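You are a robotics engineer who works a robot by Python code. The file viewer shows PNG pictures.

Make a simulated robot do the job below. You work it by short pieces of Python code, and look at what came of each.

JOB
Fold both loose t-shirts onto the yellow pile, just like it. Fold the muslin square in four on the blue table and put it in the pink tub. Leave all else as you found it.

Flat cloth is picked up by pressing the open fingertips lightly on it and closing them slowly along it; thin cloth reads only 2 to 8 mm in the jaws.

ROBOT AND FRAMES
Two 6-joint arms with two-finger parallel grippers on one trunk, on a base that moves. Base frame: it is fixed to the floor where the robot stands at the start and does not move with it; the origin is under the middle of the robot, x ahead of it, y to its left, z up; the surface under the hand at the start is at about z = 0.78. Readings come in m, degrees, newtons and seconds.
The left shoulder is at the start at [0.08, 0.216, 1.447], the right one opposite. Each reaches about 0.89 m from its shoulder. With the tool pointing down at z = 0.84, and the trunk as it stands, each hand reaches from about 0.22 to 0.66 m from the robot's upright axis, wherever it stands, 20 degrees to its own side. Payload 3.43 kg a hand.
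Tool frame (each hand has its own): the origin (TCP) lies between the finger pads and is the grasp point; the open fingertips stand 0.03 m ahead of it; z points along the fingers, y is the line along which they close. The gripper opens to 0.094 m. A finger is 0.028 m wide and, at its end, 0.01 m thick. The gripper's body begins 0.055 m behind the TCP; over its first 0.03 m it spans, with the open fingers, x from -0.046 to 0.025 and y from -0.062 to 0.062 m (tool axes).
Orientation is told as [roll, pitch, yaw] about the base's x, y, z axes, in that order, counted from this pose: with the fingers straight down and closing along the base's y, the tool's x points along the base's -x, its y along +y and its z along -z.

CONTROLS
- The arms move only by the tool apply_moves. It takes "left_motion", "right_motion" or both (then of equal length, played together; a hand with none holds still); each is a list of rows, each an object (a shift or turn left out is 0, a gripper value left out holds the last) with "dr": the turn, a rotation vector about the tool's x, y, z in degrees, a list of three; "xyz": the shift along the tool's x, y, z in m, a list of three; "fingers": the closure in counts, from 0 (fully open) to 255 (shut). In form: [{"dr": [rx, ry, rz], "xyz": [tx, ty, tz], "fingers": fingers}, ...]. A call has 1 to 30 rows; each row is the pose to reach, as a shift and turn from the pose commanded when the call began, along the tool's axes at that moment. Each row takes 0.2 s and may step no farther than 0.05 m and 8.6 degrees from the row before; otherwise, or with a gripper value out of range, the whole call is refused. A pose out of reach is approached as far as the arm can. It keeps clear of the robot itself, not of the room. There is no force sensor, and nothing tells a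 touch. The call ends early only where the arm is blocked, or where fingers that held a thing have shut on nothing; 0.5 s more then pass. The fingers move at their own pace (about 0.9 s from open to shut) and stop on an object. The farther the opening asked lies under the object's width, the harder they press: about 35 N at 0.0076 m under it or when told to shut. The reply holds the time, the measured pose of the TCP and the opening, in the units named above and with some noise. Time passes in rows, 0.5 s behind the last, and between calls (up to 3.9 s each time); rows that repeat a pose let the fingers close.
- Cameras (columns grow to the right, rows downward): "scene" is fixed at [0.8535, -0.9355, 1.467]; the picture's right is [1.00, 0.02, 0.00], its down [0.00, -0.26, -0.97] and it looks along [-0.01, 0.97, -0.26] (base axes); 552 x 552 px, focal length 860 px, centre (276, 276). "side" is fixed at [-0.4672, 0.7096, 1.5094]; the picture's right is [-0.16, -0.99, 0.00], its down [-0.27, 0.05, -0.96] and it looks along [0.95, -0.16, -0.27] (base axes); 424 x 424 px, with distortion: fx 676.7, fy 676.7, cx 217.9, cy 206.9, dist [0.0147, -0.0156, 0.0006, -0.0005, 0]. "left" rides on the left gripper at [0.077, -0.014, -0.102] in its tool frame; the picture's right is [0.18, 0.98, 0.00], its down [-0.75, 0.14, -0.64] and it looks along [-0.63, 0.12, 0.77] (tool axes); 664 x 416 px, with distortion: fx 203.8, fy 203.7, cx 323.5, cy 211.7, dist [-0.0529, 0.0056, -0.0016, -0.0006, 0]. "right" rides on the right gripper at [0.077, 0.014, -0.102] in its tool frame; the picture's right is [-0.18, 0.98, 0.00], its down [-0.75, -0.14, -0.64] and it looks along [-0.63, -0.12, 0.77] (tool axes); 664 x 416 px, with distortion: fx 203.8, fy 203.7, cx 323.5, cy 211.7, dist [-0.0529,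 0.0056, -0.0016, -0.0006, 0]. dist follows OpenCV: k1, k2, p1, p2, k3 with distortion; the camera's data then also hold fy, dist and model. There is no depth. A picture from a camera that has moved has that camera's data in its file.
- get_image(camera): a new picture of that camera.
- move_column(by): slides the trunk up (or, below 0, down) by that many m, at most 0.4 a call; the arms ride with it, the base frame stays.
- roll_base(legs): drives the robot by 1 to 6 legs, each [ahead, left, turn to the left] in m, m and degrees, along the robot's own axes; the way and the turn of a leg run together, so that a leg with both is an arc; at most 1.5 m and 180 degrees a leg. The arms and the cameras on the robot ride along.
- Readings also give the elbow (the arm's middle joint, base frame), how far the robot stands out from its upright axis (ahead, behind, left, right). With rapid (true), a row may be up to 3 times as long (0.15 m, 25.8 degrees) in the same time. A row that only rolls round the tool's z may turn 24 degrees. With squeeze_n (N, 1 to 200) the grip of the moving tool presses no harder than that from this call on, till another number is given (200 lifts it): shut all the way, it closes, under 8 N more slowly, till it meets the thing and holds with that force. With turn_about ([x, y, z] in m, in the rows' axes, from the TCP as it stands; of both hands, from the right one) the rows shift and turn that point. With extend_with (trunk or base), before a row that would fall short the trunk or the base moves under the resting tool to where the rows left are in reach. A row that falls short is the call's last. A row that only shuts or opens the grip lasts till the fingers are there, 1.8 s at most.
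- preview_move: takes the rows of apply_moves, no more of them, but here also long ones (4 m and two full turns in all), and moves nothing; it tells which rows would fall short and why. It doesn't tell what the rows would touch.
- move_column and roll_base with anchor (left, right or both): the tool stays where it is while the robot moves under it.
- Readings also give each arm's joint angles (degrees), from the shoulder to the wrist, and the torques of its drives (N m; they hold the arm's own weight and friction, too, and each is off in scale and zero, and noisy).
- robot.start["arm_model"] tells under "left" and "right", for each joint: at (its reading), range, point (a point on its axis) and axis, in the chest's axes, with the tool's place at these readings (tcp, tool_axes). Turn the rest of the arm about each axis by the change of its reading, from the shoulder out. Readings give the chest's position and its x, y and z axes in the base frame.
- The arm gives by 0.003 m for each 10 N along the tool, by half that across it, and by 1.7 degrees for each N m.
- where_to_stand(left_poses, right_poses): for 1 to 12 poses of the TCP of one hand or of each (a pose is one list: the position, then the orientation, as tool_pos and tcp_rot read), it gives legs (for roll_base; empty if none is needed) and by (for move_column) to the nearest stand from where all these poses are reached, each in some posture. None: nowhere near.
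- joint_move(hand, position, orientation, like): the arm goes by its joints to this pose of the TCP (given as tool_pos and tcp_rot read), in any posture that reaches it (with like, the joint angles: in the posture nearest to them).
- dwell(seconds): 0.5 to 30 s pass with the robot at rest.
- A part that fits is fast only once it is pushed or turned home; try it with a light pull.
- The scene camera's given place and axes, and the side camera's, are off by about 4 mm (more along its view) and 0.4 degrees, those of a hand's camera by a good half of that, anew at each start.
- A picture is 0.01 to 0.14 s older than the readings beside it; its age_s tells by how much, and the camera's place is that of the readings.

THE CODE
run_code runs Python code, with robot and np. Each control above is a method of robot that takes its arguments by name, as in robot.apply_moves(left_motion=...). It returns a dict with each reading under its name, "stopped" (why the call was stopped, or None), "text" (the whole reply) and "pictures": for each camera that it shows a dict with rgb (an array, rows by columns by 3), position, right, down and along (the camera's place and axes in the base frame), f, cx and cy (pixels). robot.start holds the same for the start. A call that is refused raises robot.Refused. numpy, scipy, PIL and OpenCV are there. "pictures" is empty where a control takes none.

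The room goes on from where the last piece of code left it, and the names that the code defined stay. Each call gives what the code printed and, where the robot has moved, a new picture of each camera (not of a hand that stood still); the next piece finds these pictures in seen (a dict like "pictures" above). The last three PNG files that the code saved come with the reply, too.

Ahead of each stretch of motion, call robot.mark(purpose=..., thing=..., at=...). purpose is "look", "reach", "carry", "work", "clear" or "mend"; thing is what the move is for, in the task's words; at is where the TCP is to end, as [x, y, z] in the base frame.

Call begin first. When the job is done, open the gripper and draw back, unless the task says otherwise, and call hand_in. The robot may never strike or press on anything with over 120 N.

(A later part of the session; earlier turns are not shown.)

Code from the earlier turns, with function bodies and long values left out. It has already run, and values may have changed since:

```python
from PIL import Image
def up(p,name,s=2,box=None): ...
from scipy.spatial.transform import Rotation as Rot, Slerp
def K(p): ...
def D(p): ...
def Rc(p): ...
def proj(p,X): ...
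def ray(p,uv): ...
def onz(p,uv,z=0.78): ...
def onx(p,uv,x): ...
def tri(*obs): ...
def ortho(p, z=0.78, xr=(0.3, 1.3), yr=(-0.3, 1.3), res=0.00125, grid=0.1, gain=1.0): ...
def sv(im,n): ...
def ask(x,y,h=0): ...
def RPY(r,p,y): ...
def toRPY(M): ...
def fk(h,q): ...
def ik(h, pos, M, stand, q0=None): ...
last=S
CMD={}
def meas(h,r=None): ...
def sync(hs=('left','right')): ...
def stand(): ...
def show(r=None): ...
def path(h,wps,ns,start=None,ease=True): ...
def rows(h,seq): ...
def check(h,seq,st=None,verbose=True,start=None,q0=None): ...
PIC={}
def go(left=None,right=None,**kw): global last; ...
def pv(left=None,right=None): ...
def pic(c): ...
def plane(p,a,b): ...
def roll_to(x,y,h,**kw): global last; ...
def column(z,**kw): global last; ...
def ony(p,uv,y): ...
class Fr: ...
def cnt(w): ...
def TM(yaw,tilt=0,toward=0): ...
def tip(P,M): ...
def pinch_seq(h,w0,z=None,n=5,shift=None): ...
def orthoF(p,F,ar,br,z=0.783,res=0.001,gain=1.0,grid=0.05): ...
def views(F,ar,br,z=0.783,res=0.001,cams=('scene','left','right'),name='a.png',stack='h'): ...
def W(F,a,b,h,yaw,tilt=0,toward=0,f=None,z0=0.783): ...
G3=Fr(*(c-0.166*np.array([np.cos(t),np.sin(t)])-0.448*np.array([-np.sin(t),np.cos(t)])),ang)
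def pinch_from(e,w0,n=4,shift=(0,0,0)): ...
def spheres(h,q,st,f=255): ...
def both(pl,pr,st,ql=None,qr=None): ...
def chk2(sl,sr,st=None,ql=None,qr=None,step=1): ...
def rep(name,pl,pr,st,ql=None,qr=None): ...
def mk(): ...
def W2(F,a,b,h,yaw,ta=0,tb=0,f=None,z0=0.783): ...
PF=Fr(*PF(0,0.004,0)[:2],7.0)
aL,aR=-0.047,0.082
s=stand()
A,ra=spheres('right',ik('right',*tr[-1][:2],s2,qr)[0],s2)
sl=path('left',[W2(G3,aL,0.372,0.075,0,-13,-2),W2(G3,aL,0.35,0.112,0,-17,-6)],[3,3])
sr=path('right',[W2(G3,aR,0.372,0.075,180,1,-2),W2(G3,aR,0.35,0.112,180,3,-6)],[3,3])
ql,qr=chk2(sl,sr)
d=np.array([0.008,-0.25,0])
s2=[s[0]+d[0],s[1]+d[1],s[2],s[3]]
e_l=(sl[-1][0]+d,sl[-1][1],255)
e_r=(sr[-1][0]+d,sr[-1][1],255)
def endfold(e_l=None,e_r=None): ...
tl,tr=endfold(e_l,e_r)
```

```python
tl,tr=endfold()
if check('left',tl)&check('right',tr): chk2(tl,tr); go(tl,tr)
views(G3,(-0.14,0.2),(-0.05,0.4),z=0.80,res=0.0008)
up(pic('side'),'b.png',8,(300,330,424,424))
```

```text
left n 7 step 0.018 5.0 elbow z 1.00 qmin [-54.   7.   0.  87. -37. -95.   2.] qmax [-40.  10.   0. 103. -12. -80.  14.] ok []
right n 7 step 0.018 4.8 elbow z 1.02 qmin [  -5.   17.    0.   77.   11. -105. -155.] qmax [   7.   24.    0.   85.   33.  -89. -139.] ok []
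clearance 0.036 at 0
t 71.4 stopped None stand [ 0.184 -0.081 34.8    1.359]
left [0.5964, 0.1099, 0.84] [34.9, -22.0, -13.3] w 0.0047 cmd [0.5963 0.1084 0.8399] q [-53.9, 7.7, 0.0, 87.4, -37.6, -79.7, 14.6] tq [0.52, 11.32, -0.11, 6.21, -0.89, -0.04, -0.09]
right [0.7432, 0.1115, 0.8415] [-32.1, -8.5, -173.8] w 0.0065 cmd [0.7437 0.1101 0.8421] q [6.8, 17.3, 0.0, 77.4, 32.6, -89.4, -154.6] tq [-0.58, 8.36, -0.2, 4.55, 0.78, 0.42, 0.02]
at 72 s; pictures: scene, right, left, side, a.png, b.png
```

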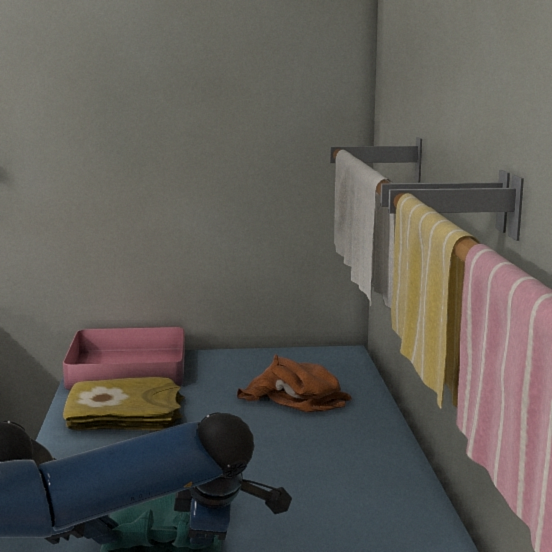

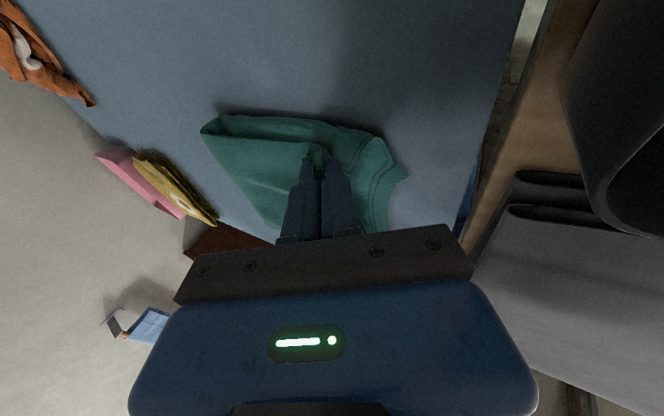

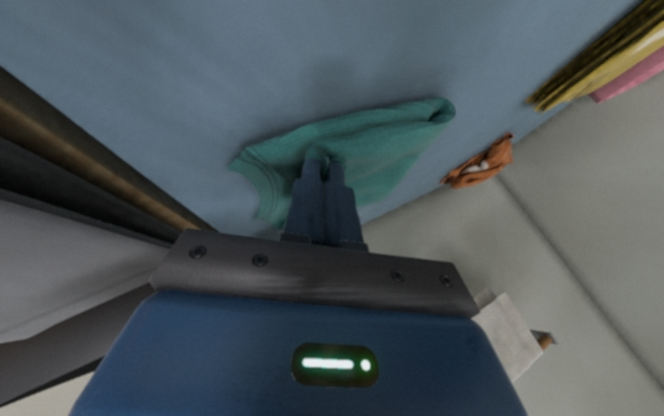

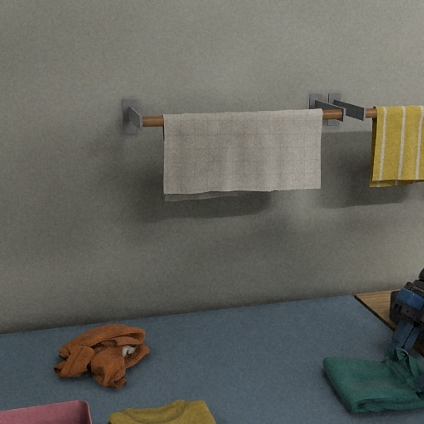

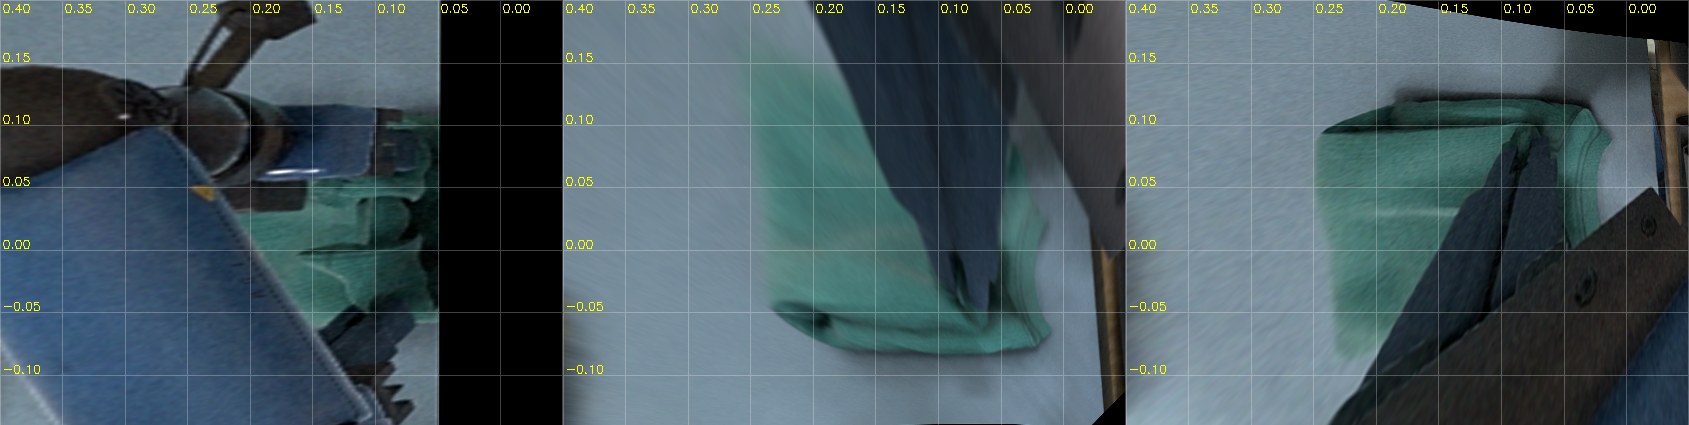

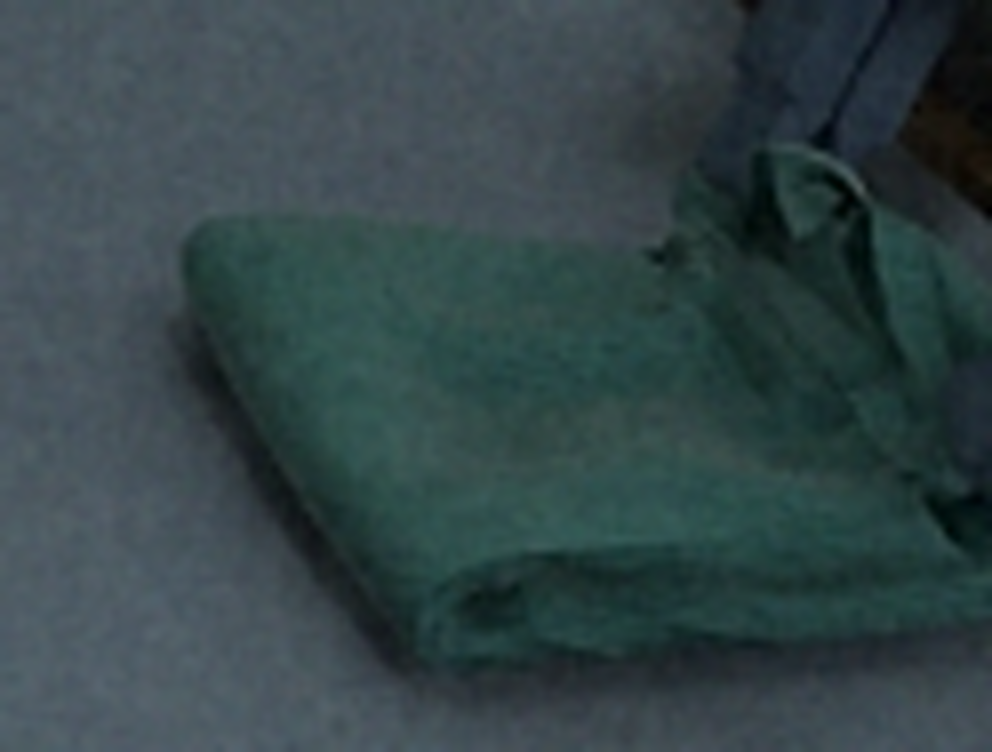

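```python
sl=path('left',[W2(G3,aL+0.004,0.060,0.038,0,-25,-30,f=cnt(0.024)),W2(G3,aL+0.004,0.048,0.06,0,-22,-22),W2(G3,aL+0.006,0.075,0.09,0,-18,-8),W2(G3,aL+0.012,0.135,0.075,0,-14,5)],[3,2,3,3])
sr=path('right',[W2(G3,aR+0.004,0.060,0.038,180,10,-30,f=cnt(0.024)),W2(G3,aR+0.004,0.048,0.06,180,8,-22),W2(G3,aR,0.075,0.09,180,4,-8),W2(G3,aR-0.006,0.135,0.075,180,2,5)],[3,2,3,3])
if check('left',sl)&check('right',sr):
    chk2(sl,sr); robot.mark(purpose='clear',thing='green t-shirt, hem',at=sr[-1][0].tolist()); go(sl,sr)
views(G3,(-0.14,0.2),(-0.05,0.4),z=0.805,res=0.0008)
up(pic('side'),'b.png',8,(300,330,424,424))
```

```text
left n 11 step 0.028 4.9 elbow z 1.01 qmin [-54.   8.   0.  88. -37. -96.  -6.] qmax [-26.  14.   0. 101.   7. -80.  14.] ok []
right n 11 step 0.028 4.9 elbow z 1.02 qmin [ -15.   17.    0.   62.   -2. -106. -155.] qmax [   7.   36.    0.   86.   32.  -90. -132.] ok []
clearance 0.03 at 7
t 74.5 stopped None stand [ 0.184 -0.081 34.8    1.359]
left [0.6079, 0.1958, 0.8872] [-5.2, -14.1, 2.5] w 0.0238 cmd [0.6084 0.1945 0.887 ] q [-25.6, 14.2, 0.0, 94.7, 6.9, -95.5, -5.9] tq [0.92, 13.72, -0.05, 5.86, 0.09, 0.19, -0.05]
right [0.7272, 0.1983, 0.8884] [5.0, -1.8, -179.1] w 0.0241 cmd [0.7277 0.197  0.8879] q [-15.0, 35.5, 0.0, 62.3, -2.0, -102.8, -131.6] tq [-0.94, 11.87, -0.46, 4.11, 0.1, 0.38, -0.03]
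at 75 s; pictures: scene, right, left, side, a.png, b.png
```

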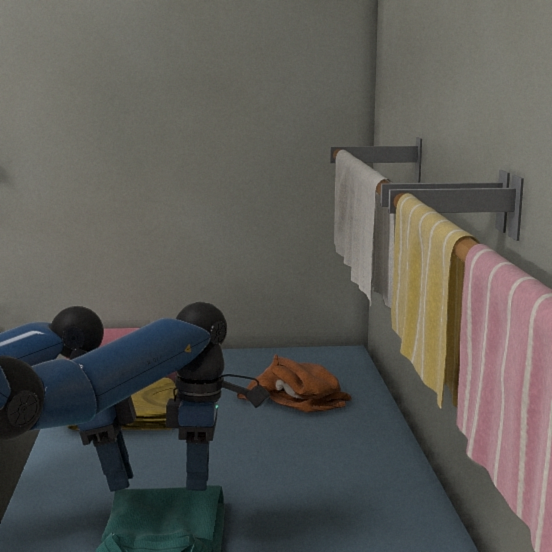

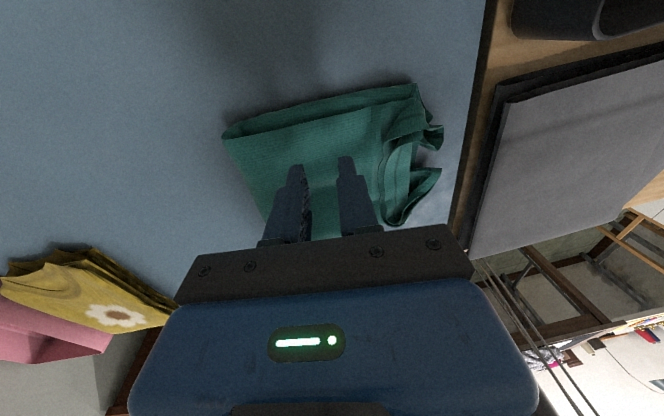

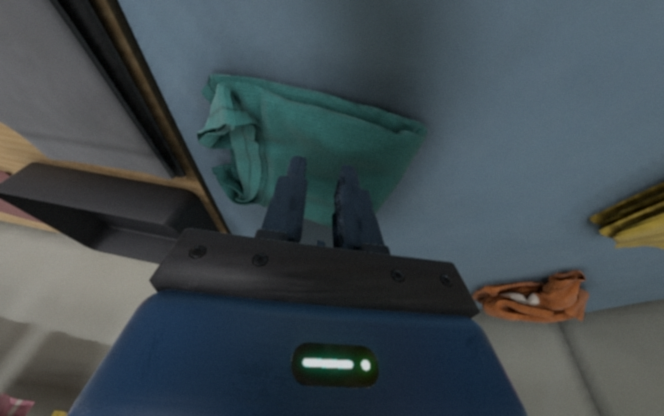

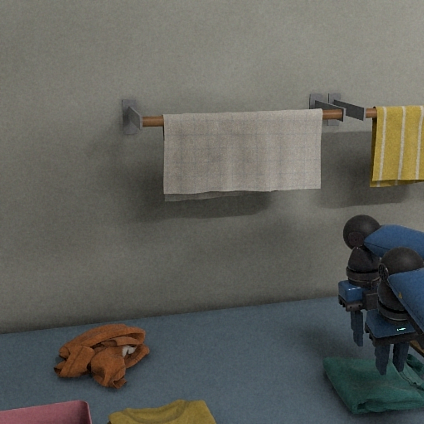

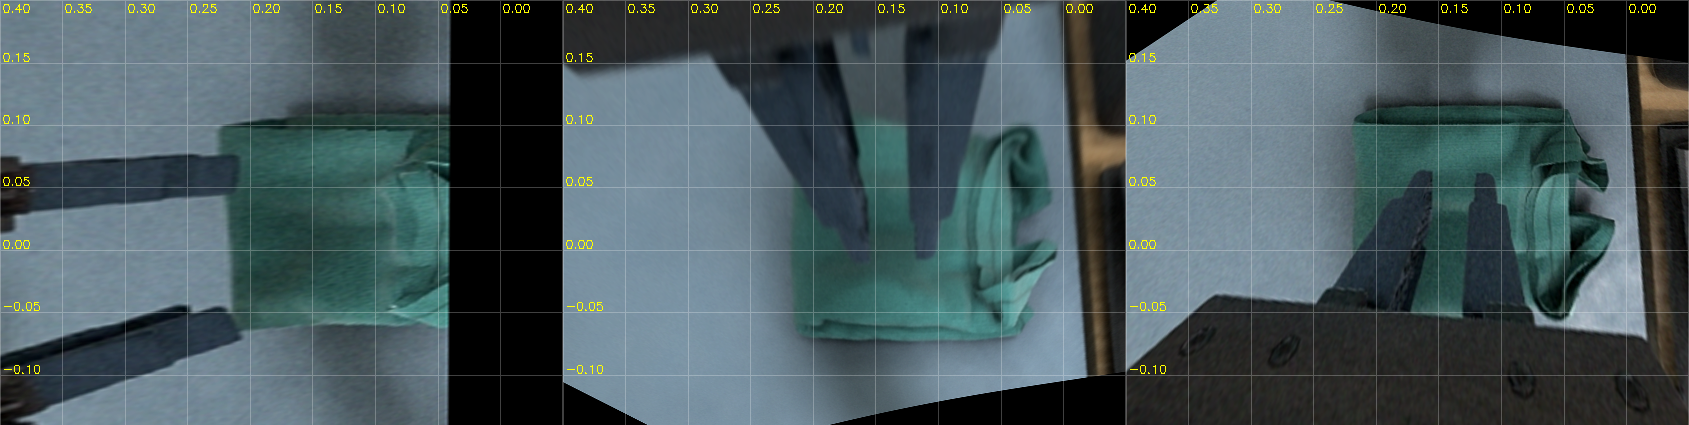

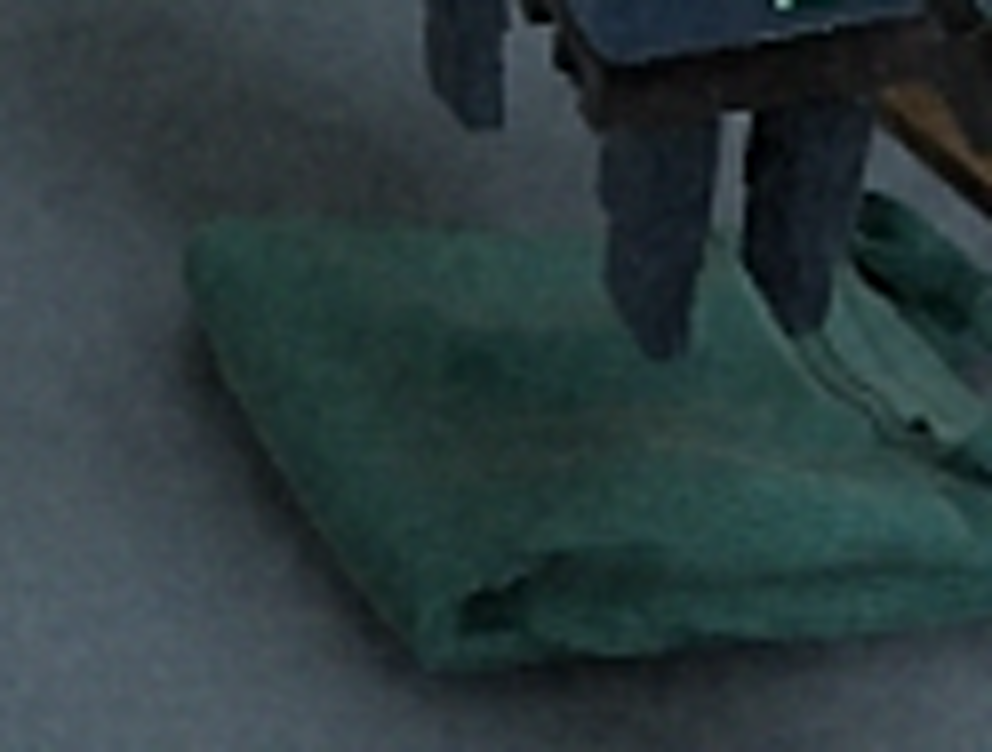

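```python
up(PIC['right'],'a.png',5,(210,60,460,250)); up(PIC['left'],'b.png',5,(180,55,440,240))
for z in (0.795,0.805,0.815):
    sv(np.hstack([orthoF(PIC[c],G3,(-0.1,0.14),(-0.02,0.26),z,0.0008,1.4) for c in('left','right')]),'t%d.png'%(z*1000))
sv(np.vstack([np.array(Image.open('t%d.png'%z)) for z in (795,805,815)]),'c.png')
```

```text
at 75 s; pictures: t805.png, t815.png, c.png
```

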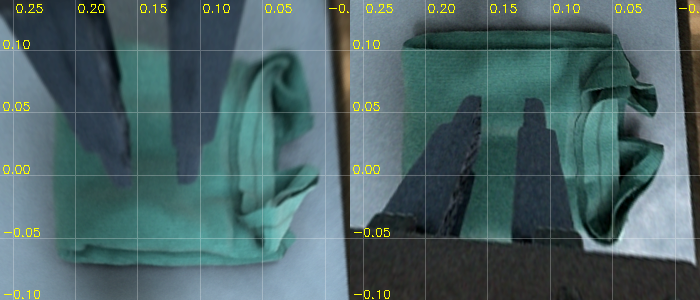

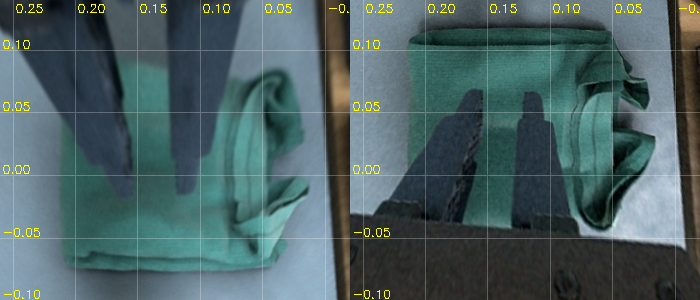

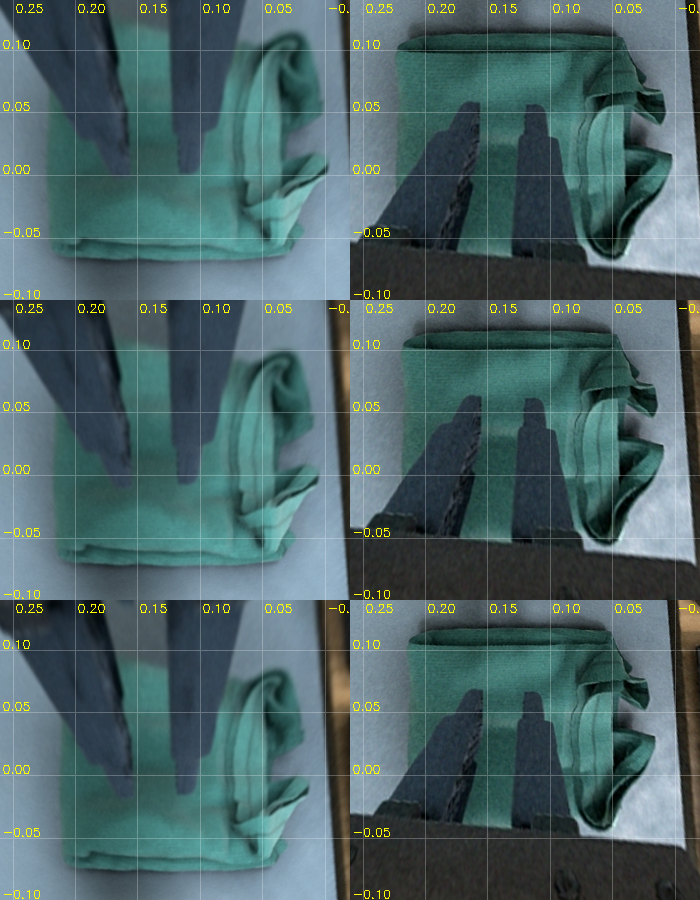

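```python
def wp(a,yaw,ta): return [W2(G3,a,0.112,0.04,yaw,ta,12,f=255),W2(G3,a,0.098,0.028,yaw,ta,15),W2(G3,a,0.055,0.024,yaw,ta,15),W2(G3,a,0.012,0.018,yaw,ta,15),W2(G3,a,0.002,0.05,yaw,ta,10),W2(G3,a,0.06,0.085,yaw,ta,5,f=cnt(0.045)),W2(G3,a,0.15,0.07,yaw,ta*0.7,0)]
ns=[3,1,4,4,2,3,3]
sl=path('left',wp(-0.032,0,-15),ns); sr=path('right',wp(0.074,180,4),ns)
if check('left',sl)&check('right',sr):
    chk2(sl,sr); robot.mark(purpose='work',thing='green t-shirt, smooth the hem',at=sr[-1][0].tolist()); go(sl,sr)
views(G3,(-0.14,0.2),(-0.05,0.4),z=0.803,res=0.0008)
up(pic('side'),'b.png',8,(300,330,424,424))
```

```text
left n 20 step 0.034 3.0 elbow z 1.01 qmin [-41.  12.   0.  86.   1. -98.  -7.] qmax [-25.  17.   0.  97.  17. -82.   9.] ok []
right n 20 step 0.034 3.0 elbow z 1.04 qmin [ -15.   22.    0.   48.   -9. -113. -142.] qmax [  -6.   38.    0.   82.    2.  -99. -132.] ok []
clearance 0.006 at 14
t 79.1 stopped None stand [ 0.184 -0.081 34.8    1.359]
left [0.6127, 0.2087, 0.8819] [-0.1, -10.5, 1.2] w 0.0448 cmd [0.613  0.207  0.8825] q [-26.5, 16.8, 0.0, 90.7, 1.4, -97.2, -6.8] tq [0.96, 13.44, -0.07, 6.19, -0.07, 0.14, -0.06]
right [0.7253, 0.211, 0.8826] [0.4, -2.9, -178.8] w 0.0446 cmd [0.7259 0.2094 0.883 ] q [-14.6, 35.2, 0.0, 62.1, 1.8, -99.5, -131.5] tq [-0.98, 11.98, 0.11, 4.63, 0.16, 0.33, -0.08]
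at 79 s; pictures: scene, right, left, side, a.png, b.png
```

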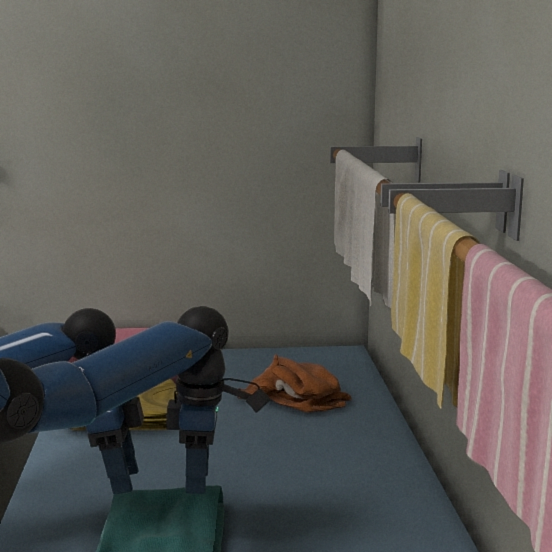

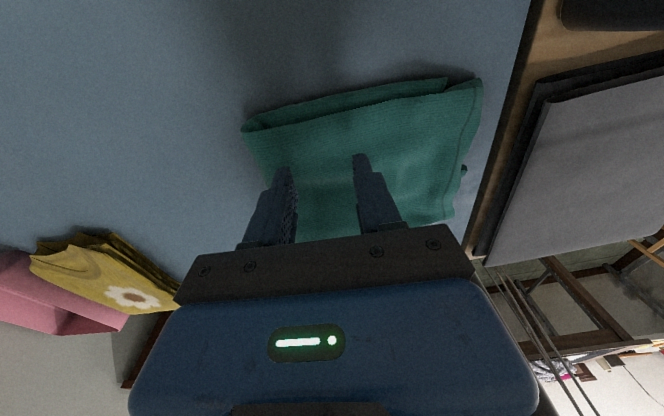

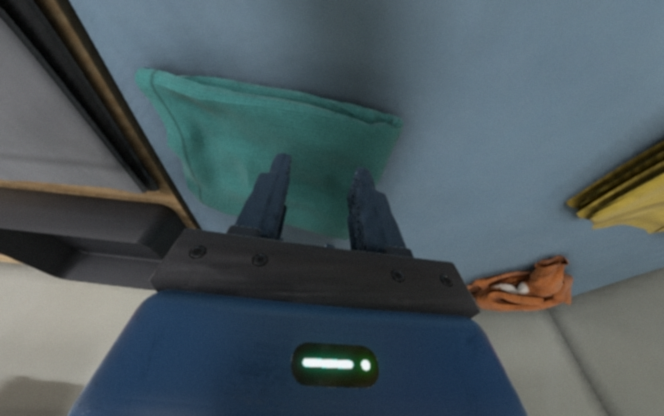

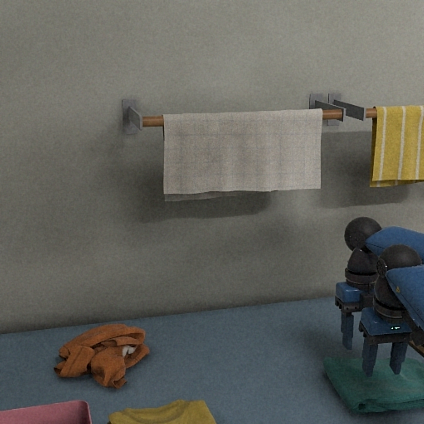

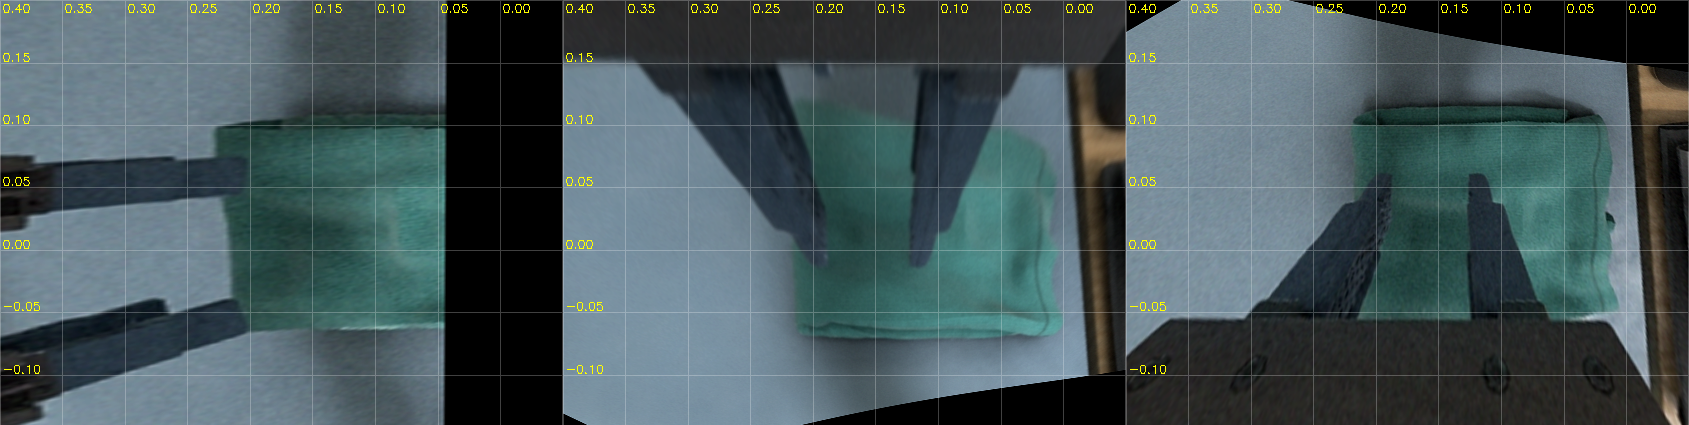

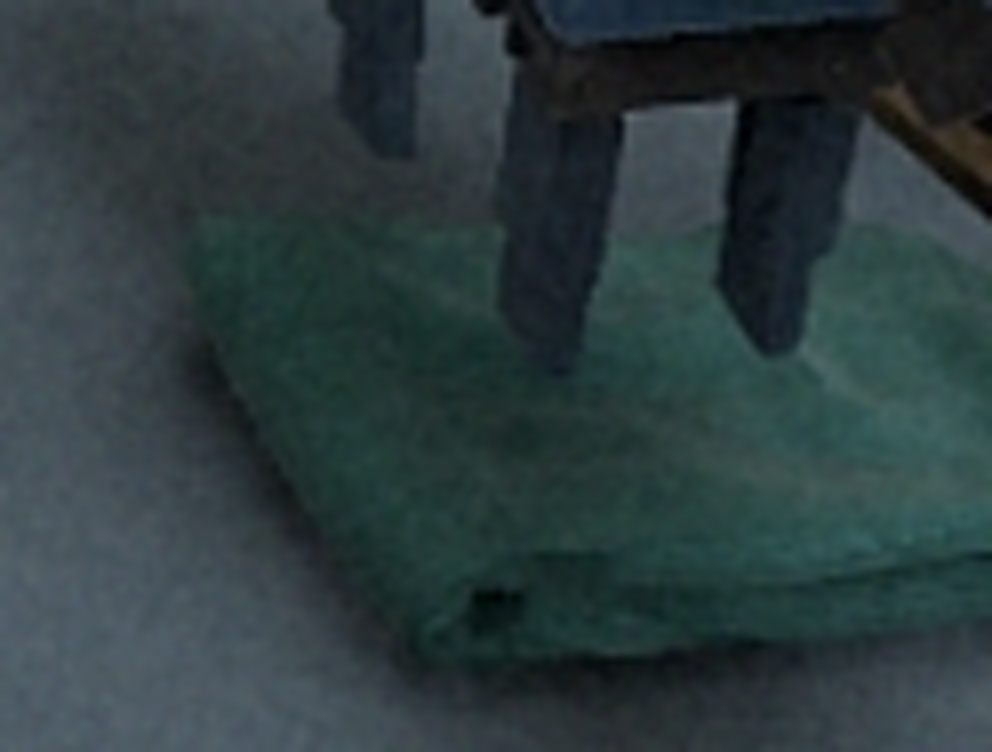

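```python
qL=last['left_joint angles']; qR=last['right_joint angles']
def PW(a,b,h,side,ta,spl=0,f=None,z0=0.816,F=None):
    F=F or PF; sg=1 if side=='left' else -1
    M=Rot.from_rotvec(np.radians(ta)*np.r_[F.b,0]).as_matrix()@TM(F.deg-90*sg,spl,F.deg+90*sg); return (tip(F(a,b,z0+h),M),M,f)
for st in ([0.175,0.174,35,1.33],[0.15,0.17,32,1.31],[0.15,0.17,40,1.33]):
    print('---',st)
    rep('scoop',W2(G3,-0.043,0.205,0.015,0,-8,40),W2(G3,0.085,0.205,0.015,180,0,40),st,qL,qR)
    s3=st[:3]+[1.45]
    a,b=rep('hang',PW(0.12,0.064,0.215,'left',-20,4),PW(0.12,-0.064,0.215,'right',-20,4),s3,None,[0,30,0,70,0,-100,-60])
    for t in (30,45):
        a,b=rep('down %d'%t,PW(-0.09,0.064,0.025,'left',-t,0),PW(-0.09,-0.064,0.025,'right',-t,8),s3,a,b)
        print('   right arm in chest axes',np.round(fk('right',b)[2][3:6],2).tolist())
```

```text
--- [0.175, 0.174, 35, 1.33]
scoop L err 0.000 0.0 [-33.  16.  78.  40. -85.   2.] R err 0.001 0.1 [ -10.   29.   58.  -30. -114. -142.] clr -0.005 elb 0.99 1.03
hang L err 0.000 0.0 [   0.   34.   78.   13.  -95. -116.] R err 0.000 0.0 [-32.  35.  75. -15. -96. -34.] clr 0.047 elb 1.17 1.18
down 30 L err 0.000 0.0 [  18.   -3.   93.   23.  -69. -141.] R err 0.000 0.0 [-58.  18.  64. -30. -74.   0.] clr 0.030 elb 1.09 1.12
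   right arm in chest axes [[0.16, -0.09, -0.33], [0.21, -0.01, -0.38], [0.32, 0.18, -0.41]]
down 45 L err 0.000 0.0 [  25.   -7.   90.   41.  -59. -157.] R err 0.000 0.0 [-64.  21.  54. -47. -73.  13.] clr 0.018 elb 1.09 1.12
   right arm in chest axes [[0.15, -0.07, -0.33], [0.19, 0.01, -0.39], [0.28, 0.2, -0.44]]
--- [0.15, 0.17, 32, 1.31]
scoop L err 0.000 0.0 [-30.  18.  78.  40. -87.   4.] R err 0.000 0.0 [ -12.   36.   50.  -31. -112. -142.] clr -0.002 elb 0.98 1.04
hang L err 0.000 0.0 [   3.   36.   74.   13.  -94. -116.] R err 0.000 0.0 [-33.  40.  67. -15. -92. -36.] clr 0.047 elb 1.18 1.20
down 30 L err 0.000 0.0 [  20.   -2.   91.   22.  -68. -139.] R err 0.000 0.0 [-57.  21.  61. -30. -71.  -2.] clr 0.034 elb 1.09 1.13
   right arm in chest axes [[0.17, -0.08, -0.32], [0.22, 0.0, -0.38], [0.33, 0.18, -0.41]]
down 45 L err 0.000 0.0 [  26.   -6.   88.   41.  -58. -156.] R err 0.000 0.0 [-63.  23.  51. -48. -69.  11.] clr 0.022 elb 1.09 1.13
   right arm in chest axes [[0.16, -0.06, -0.32], [0.2, 0.02, -0.38], [0.29, 0.2, -0.44]]
--- [0.15, 0.17, 40, 1.33]
scoop L err 0.000 0.0 [-37.  24.  66.  40. -83.  -1.] R err 0.000 0.0 [  -3.   29.   58.  -31. -113. -144.] clr -0.005 elb 1.01 1.03
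hang L err 0.000 0.0 [  -6.   41.   64.   12.  -89. -116.] R err 0.000 0.0 [-25.  34.  77. -15. -97. -36.] clr 0.047 elb 1.20 1.17
down 30 L err 0.000 0.0 [   9.    2.   86.   21.  -67. -136.] R err 0.000 0.0 [-52.  16.  68. -30. -74.  -2.] clr 0.039 elb 1.09 1.11
   right arm in chest axes [[0.16, -0.11, -0.34], [0.22, -0.03, -0.39], [0.36, 0.14, -0.41]]
down 45 L err 0.000 0.0 [  14.   -2.   84.   39.  -55. -152.] R err 0.000 0.0 [-58.  18.  59. -47. -73.  11.] clr 0.030 elb 1.09 1.12
   right arm in chest axes [[0.16, -0.09, -0.33], [0.2, -0.02, -0.39], [0.32, 0.16, -0.44]]
at 79 s; pictures: none, as the robot has not moved
```

```python
for st in ([0.175,0.12,40,1.36],[0.175,0.09,40,1.36],[0.175,0.12,45,1.36],[0.16,0.12,42,1.36]):
    print('---',st)
    rep('scoop',W2(G3,-0.043,0.205,0.015,0,-11,35),W2(G3,0.085,0.205,0.015,180,0,35),st,qL,qR)
    s3=st[:3]+[1.41]
    a,b=rep('hang',PW(0.12,0.064,0.215,'left',-20,4),PW(0.12,-0.064,0.215,'right',-20,4),s3,None,[0,30,0,70,0,-100,-60])
    for t in (40,):
        a,b=rep('down %d'%t,PW(-0.09,0.064,0.025,'left',-t,0),PW(-0.09,-0.064,0.025,'right',-t,8),s3,a,b)
        print('   right arm in chest axes',np.round(fk('right',b)[2][3:6],2).tolist())
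```

```text
--- [0.175, 0.12, 40, 1.36]
scoop L err 0.000 0.0 [-33.  18.  71.  36. -82.  -5.] R err 0.000 0.0 [  -8.   32.   50.  -24. -107. -136.] clr 0.020 elb 1.03 1.07
hang L err 0.000 0.0 [  -1.   45.   65.   14.  -94. -120.] R err 0.000 0.0 [-29.  42.  69. -16. -98. -32.] clr 0.047 elb 1.18 1.17
down 40 L err 0.000 0.0 [  20.    2.   89.   34.  -69. -149.] R err 0.000 0.0 [-58.  25.  57. -41. -77.   6.] clr 0.015 elb 1.05 1.10
   right arm in chest axes [[0.18, -0.06, -0.31], [0.23, 0.03, -0.36], [0.34, 0.21, -0.39]]
--- [0.175, 0.09, 40, 1.36]
scoop L err 0.000 0.0 [-29.  19.  70.  36. -84.  -8.] R err 0.000 0.0 [ -10.   38.   39.  -23. -104. -131.] clr 0.033 elb 1.03 1.10
hang L err 0.000 0.0 [   1.   49.   57.   14.  -91. -123.] R err 0.000 0.0 [-30.  48.  59. -16. -94. -30.] clr 0.047 elb 1.20 1.19
down 40 L err 0.000 0.0 [  22.    7.   84.   34.  -69. -152.] R err 0.000 0.0 [-58.  32.  45. -42. -73.   9.] clr 0.010 elb 1.05 1.12
   right arm in chest axes [[0.2, -0.02, -0.29], [0.25, 0.05, -0.34], [0.36, 0.23, -0.39]]
--- [0.175, 0.12, 45, 1.36]
scoop L err 0.000 0.0 [-37.  22.  66.  36. -81.  -7.] R err 0.000 0.0 [  -2.   27.   58.  -25. -110. -137.] clr 0.012 elb 1.04 1.05
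hang L err 0.000 0.0 [  -7.   49.   57.   14.  -91. -120.] R err 0.000 0.0 [ -25.   39.   76.  -16. -101.  -33.] clr 0.047 elb 1.20 1.15
down 40 L err 0.000 0.0 [  13.    5.   86.   33.  -67. -148.] R err 0.000 0.0 [-55.  22.  62. -41. -79.   6.] clr 0.020 elb 1.05 1.09
   right arm in chest axes [[0.18, -0.08, -0.32], [0.23, 0.0, -0.37], [0.36, 0.18, -0.39]]
--- [0.16, 0.12, 42, 1.36]
scoop L err 0.000 0.0 [-35.  22.  65.  36. -80.  -6.] R err 0.000 0.0 [  -4.   32.   49.  -25. -106. -137.] clr 0.020 elb 1.04 1.07
hang L err 0.000 0.0 [  -4.   49.   57.   14.  -91. -119.] R err 0.000 0.0 [-26.  42.  70. -16. -98. -34.] clr 0.047 elb 1.20 1.17
down 40 L err 0.000 0.0 [  15.    5.   86.   33.  -67. -147.] R err 0.000 0.0 [-55.  23.  60. -41. -77.   4.] clr 0.022 elb 1.05 1.09
   right arm in chest axes [[0.18, -0.07, -0.32], [0.24, 0.01, -0.37], [0.36, 0.19, -0.39]]
at 79 s; pictures: none, as the robot has not moved
```

```python
robot.mark(purpose='reach',thing='folded green t-shirt, its folded edge',at=G3(0.085,0.21,0.82).tolist())
roll_to(0.17,0.115,42)
w=0.042
sl=path('left',[W2(G3,-0.06,0.27,0.07,2,-10,14,f=cnt(w)),W2(G3,-0.043,0.208,0.045,0,-9,20),W2(G3,-0.043,0.203,0.028,0,-9,20)],[5,3,2])
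sr=path('right',[W2(G3,0.07,0.28,0.07,182,0,14,f=cnt(w)),W2(G3,0.085,0.210,0.045,180,0,20),W2(G3,0.085,0.205,0.028,180,0,20)],[5,3,2])
if check('left',sl)&check('right',sr): chk2(sl,sr); go(sl,sr)
views(G3,(-0.14,0.2),(0.0,0.35),z=0.795,res=0.0007)
```

```text
t 81.4 stopped None stand [ 0.168  0.117 42.     1.359]
left [0.5587, 0.4581, 0.8816] [-0.1, -10.5, 8.5] w 0.0448 cmd [0.5587 0.4581 0.8816] q [-26.5, 16.8, 0.0, 90.8, 1.4, -97.1, -6.7] tq [0.43, 14.09, -0.05, 5.99, 0.15, 0.06, -0.03]
right [0.6705, 0.4742, 0.8822] [0.2, -2.9, -171.6] w 0.0446 cmd [0.6705 0.4742 0.8822] q [-14.5, 35.0, 0.0, 62.3, 2.0, -99.4, -131.6] tq [-1.49, 11.82, 0.09, 3.98, -0.01, 0.18, 0.1]
left n 10 step 0.028 3.0 elbow z 1.02 qmin [-41.  17.   0.  75.   4. -98.  -5.] qmax [-29.  21.   0.  91.  20. -86.   3.] ok []
right n 10 step 0.029 3.0 elbow z 1.04 qmin [ -13.   23.    0.   65.  -16. -112. -142.] qmax [  -1.   33.    0.   76.   -0. -102. -133.] ok []
clearance 0.0 at 6
t 84.2 stopped None stand [ 0.168  0.116 42.     1.359]
left [0.6014, 0.269, 0.8387] [-20.3, -8.6, 4.2] w 0.0418 cmd [0.6014 0.2699 0.8388] q [-41.2, 20.9, 0.0, 74.9, 19.8, -86.2, 2.2] tq [0.5, 15.03, -0.13, 6.26, 0.59, 0.04, -0.01]
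right [0.7342, 0.2738, 0.8396] [20.0, 0.1, -178.9] w 0.0416 cmd [0.734  0.2748 0.8392] q [-0.8, 22.1, 0.0, 73.7, -15.7, -108.6, -141.6] tq [-1.33, 9.79, 0.32, 4.4, -0.37, 0.15, 0.08]
at 84 s; pictures: scene, right, left, side, a.png
```

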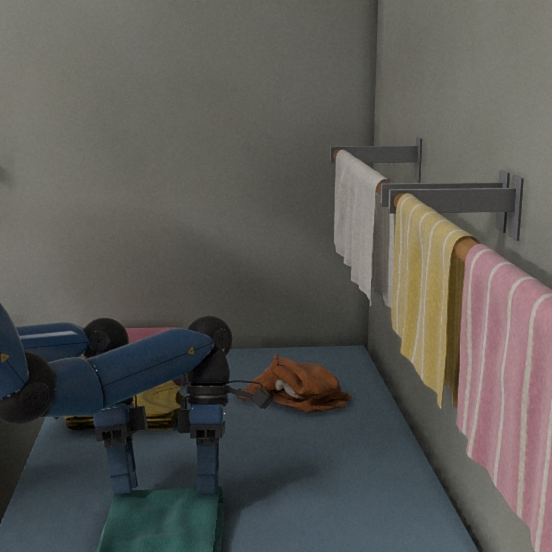

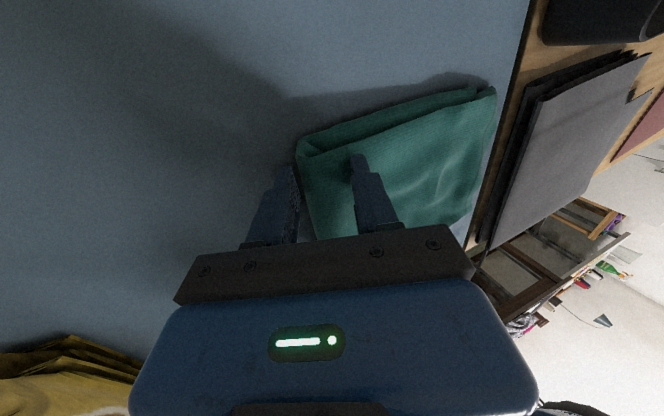

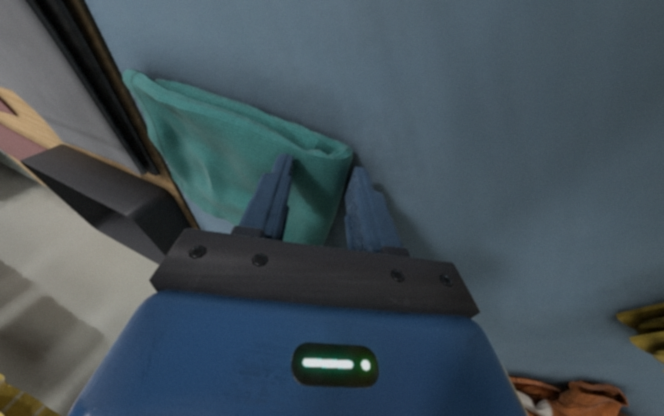

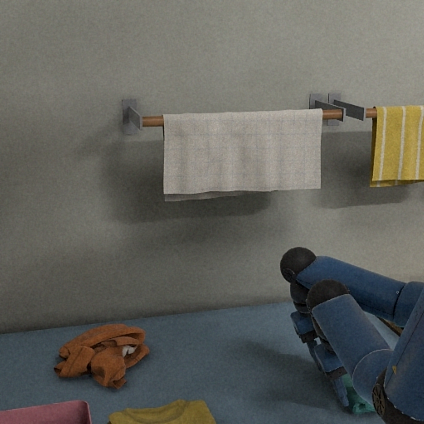

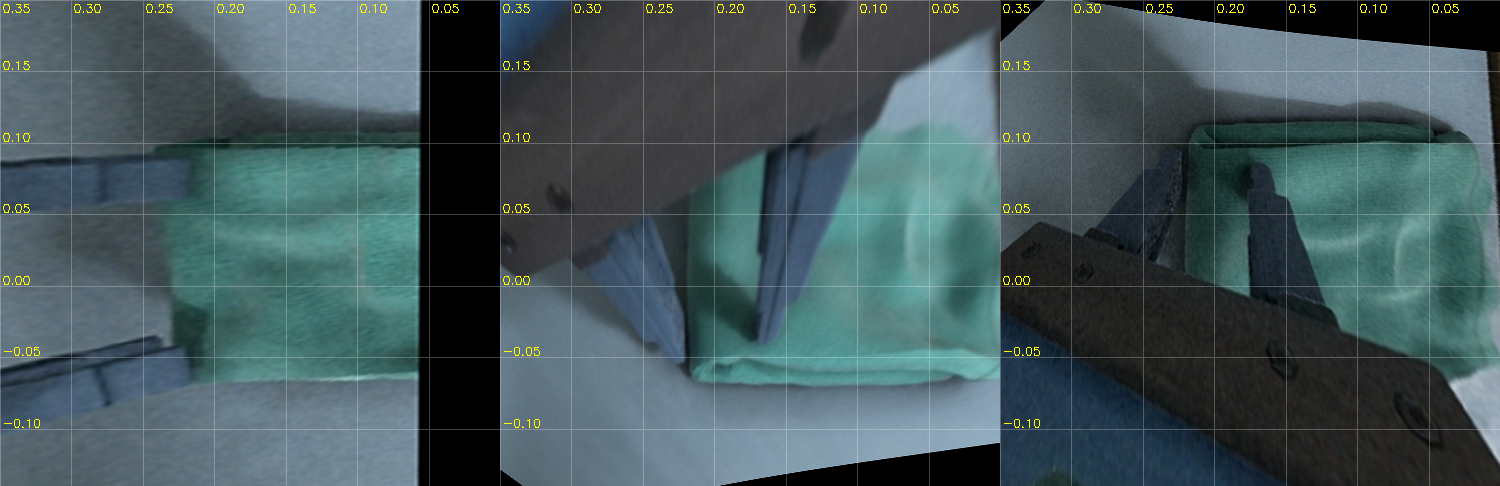

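```python
def cl(a,b,yaw,ta,tb,h0,h1,w0,db=0,n=5,F=None,z0=0.783):
    F=F or G3; ws=np.linspace(w0,0.016,n+1)[1:]; out=[]
    for x in ws:
        k=(w0-x)/(w0-0.010); out.append(W2(F,a,b+db*k,h0+(h1-h0)*k,yaw,ta,tb,f=cnt(x),z0=z0))
    return out+[W2(F,a,b+db,h1,yaw,ta,tb,f=255,z0=z0)]*2
sl=path('left',[W2(G3,-0.043,0.203,0.0115,0,-12,20)],[3]); sr=path('right',[W2(G3,0.085,0.204,0.0085,180,1,20)],[3])
sl+=cl(-0.043,0.203,0,-12,20,0.0115,0.0065,w,-0.008); sr+=cl(0.085,0.204,180,1,20,0.0085,0.0035,w,-0.008)
sl+=path('left',[W2(G3,-0.043,0.19,0.05,0,-16,18)],[4],start=sl[-1]); sr+=path('right',[W2(G3,0.085,0.19,0.05,180,4,18)],[4],start=sr[-1])
CL=[0]
def chk2(sl,sr,st=None,ql=None,qr=None,step=1):
    st=st or stand(); ql=last['left_joint angles'] if ql is None else ql; qr=last['right_joint angles'] if qr is None else qr; out=[]
    for pl,pr in list(zip(sl,sr))[::step]:
        a,b,d=both(pl,pr,st,ql,qr); ql,qr=a[0],b[0]; out.append(round(d,3))
    CL[0]=min(out); print('clearance',min(out),'at',int(np.argmin(out))*step,'end',out[-1]); return ql,qr
def safe(sl,sr,m=0.004):
    ok=check('left',sl)&check('right',sr); chk2(sl,sr); return ok and CL[0]>=m
if safe(sl,sr,0.003):
    robot.mark(purpose='work',thing='folded green t-shirt, grip its folded edge',at=sr[-1][0].tolist()); go(sl,sr)
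    up(pic('right'),'a.png',4,(220,50,520,260)); up(pic('left'),'b.png',4,(110,50,410,260))
```

```text
left n 14 step 0.011 1.1 elbow z 1.02 qmin [-44.  17.   0.  73.  17. -85.   1.] qmax [-41.  20.   0.  85.  20. -80.   6.] ok []
right n 14 step 0.012 0.9 elbow z 1.04 qmin [  -1.   22.    0.   68.  -15. -114. -145.] qmax [   2.   23.    0.   78.  -13. -105. -141.] ok []
clearance 0.0 at 13 end 0.0
at 84 s; pictures: none, as the robot has not moved
```

```python
def pair(pl,pr,st=None):
    st=st or stand(); a,b,d=both(pl,pr,st,last['left_joint angles'],last['right_joint angles'])
    A,ra=spheres('left',a[0],st);B,rb=spheres('right',b[0],st); d=np.linalg.norm(A[:,None]-B[None],axis=2)-ra[:,None]-rb[None]
    i,j=np.unravel_index(d.argmin(),d.shape); print(i,j,A[i].round(3),B[j].round(3),ra[i],rb[j],d.min().round(3))
pair(sl[0],sr[0]); pair(sl[-1],sr[-1])
for ta in (-8,-16,-24):
  for tb in (10,18,28):
    print(ta,tb,end=' '); pair(W2(G3,-0.043,0.19,0.05,0,ta,tb),W2(G3,0.085,0.19,0.05,180,2,16))
```

```text
22 12 [0.607 0.268 0.943] [0.629 0.247 1.015] 0.024 0.044 0.009
22 11 [0.594 0.249 0.971] [0.613 0.209 1.025] 0.024 0.046 0.0
-8 10 22 11 [0.613 0.231 0.97 ] [0.605 0.202 1.023] 0.024 0.046 -0.009
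-8 18 22 12 [0.612 0.25  0.971] [0.633 0.225 1.03 ] 0.024 0.044 -0.0
-8 28 22 12 [0.612 0.274 0.968] [0.633 0.225 1.03 ] 0.024 0.044 0.014
-16 10 22 11 [0.594 0.23  0.97 ] [0.605 0.202 1.023] 0.024 0.046 -0.008
-16 18 22 11 [0.594 0.249 0.971] [0.605 0.202 1.023] 0.024 0.046 0.002
-16 28 22 12 [0.593 0.273 0.968] [0.633 0.225 1.03 ] 0.024 0.044 0.02
-24 10 22 9 [0.576 0.229 0.967] [0.578 0.18  1.016] 0.024 0.052 -0.006
-24 18 22 9 [0.576 0.248 0.968] [0.578 0.18  1.016] 0.024 0.052 0.008
-24 28 22 11 [0.575 0.271 0.965] [0.605 0.202 1.023] 0.024 0.046 0.025
at 84 s; pictures: none, as the robot has not moved
```

```python
sl=path('left',[W2(G3,-0.043,0.203,0.013,0,-10,23)],[3]); sr=path('right',[W2(G3,0.085,0.204,0.0085,180,0,19)],[3])
sl+=cl(-0.043,0.203,0,-10,23,0.013,0.0068,w,-0.008); sr+=cl(0.085,0.204,180,0,19,0.0085,0.0032,w,-0.008)
sl+=path('left',[W2(G3,-0.043,0.195,0.045,0,-12,28)],[4],start=sl[-1]); sr+=path('right',[W2(G3,0.085,0.195,0.045,180,2,17)],[4],start=sr[-1])
if safe(sl,sr,0.003):
    robot.mark(purpose='work',thing='folded green t-shirt, grip its folded edge',at=sr[-1][0].tolist()); go(sl,sr)
    up(pic('right'),'a.png',4,(220,50,520,260)); up(pic('left'),'b.png',4,(110,50,410,260))
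```

```text
left n 14 step 0.009 1.3 elbow z 1.03 qmin [-41.  19.   0.  71.  21. -85.  -0.] qmax [-38.  21.   0.  78.  28. -81.   1.] ok []
right n 14 step 0.011 0.7 elbow z 1.03 qmin [  -1.   21.    0.   70.  -15. -112. -144.] qmax [   2.   22.    0.   79.  -13. -104. -141.] ok []
clearance 0.009 at 0 end 0.018
t 87.4 stopped None stand [ 0.168  0.116 42.     1.359]
left [0.6001, 0.2647, 0.8546] [-28.5, -10.6, 6.9] w 0.0074 cmd [0.6    0.2655 0.8539] q [-38.7, 18.9, 0.0, 78.4, 27.8, -85.4, 1.5] tq [0.56, 14.93, -0.08, 5.81, 0.91, -0.05, 0.0]
right [0.735, 0.263, 0.8575] [17.0, -1.9, -179.2] w 0.0076 cmd [0.7353 0.2634 0.8567] q [1.6, 20.9, 0.0, 79.4, -12.8, -112.1, -144.3] tq [-0.78, 9.8, 0.39, 3.94, -0.52, 0.12, 0.07]
at 88 s; pictures: scene, right, left, side, a.png, b.png
```

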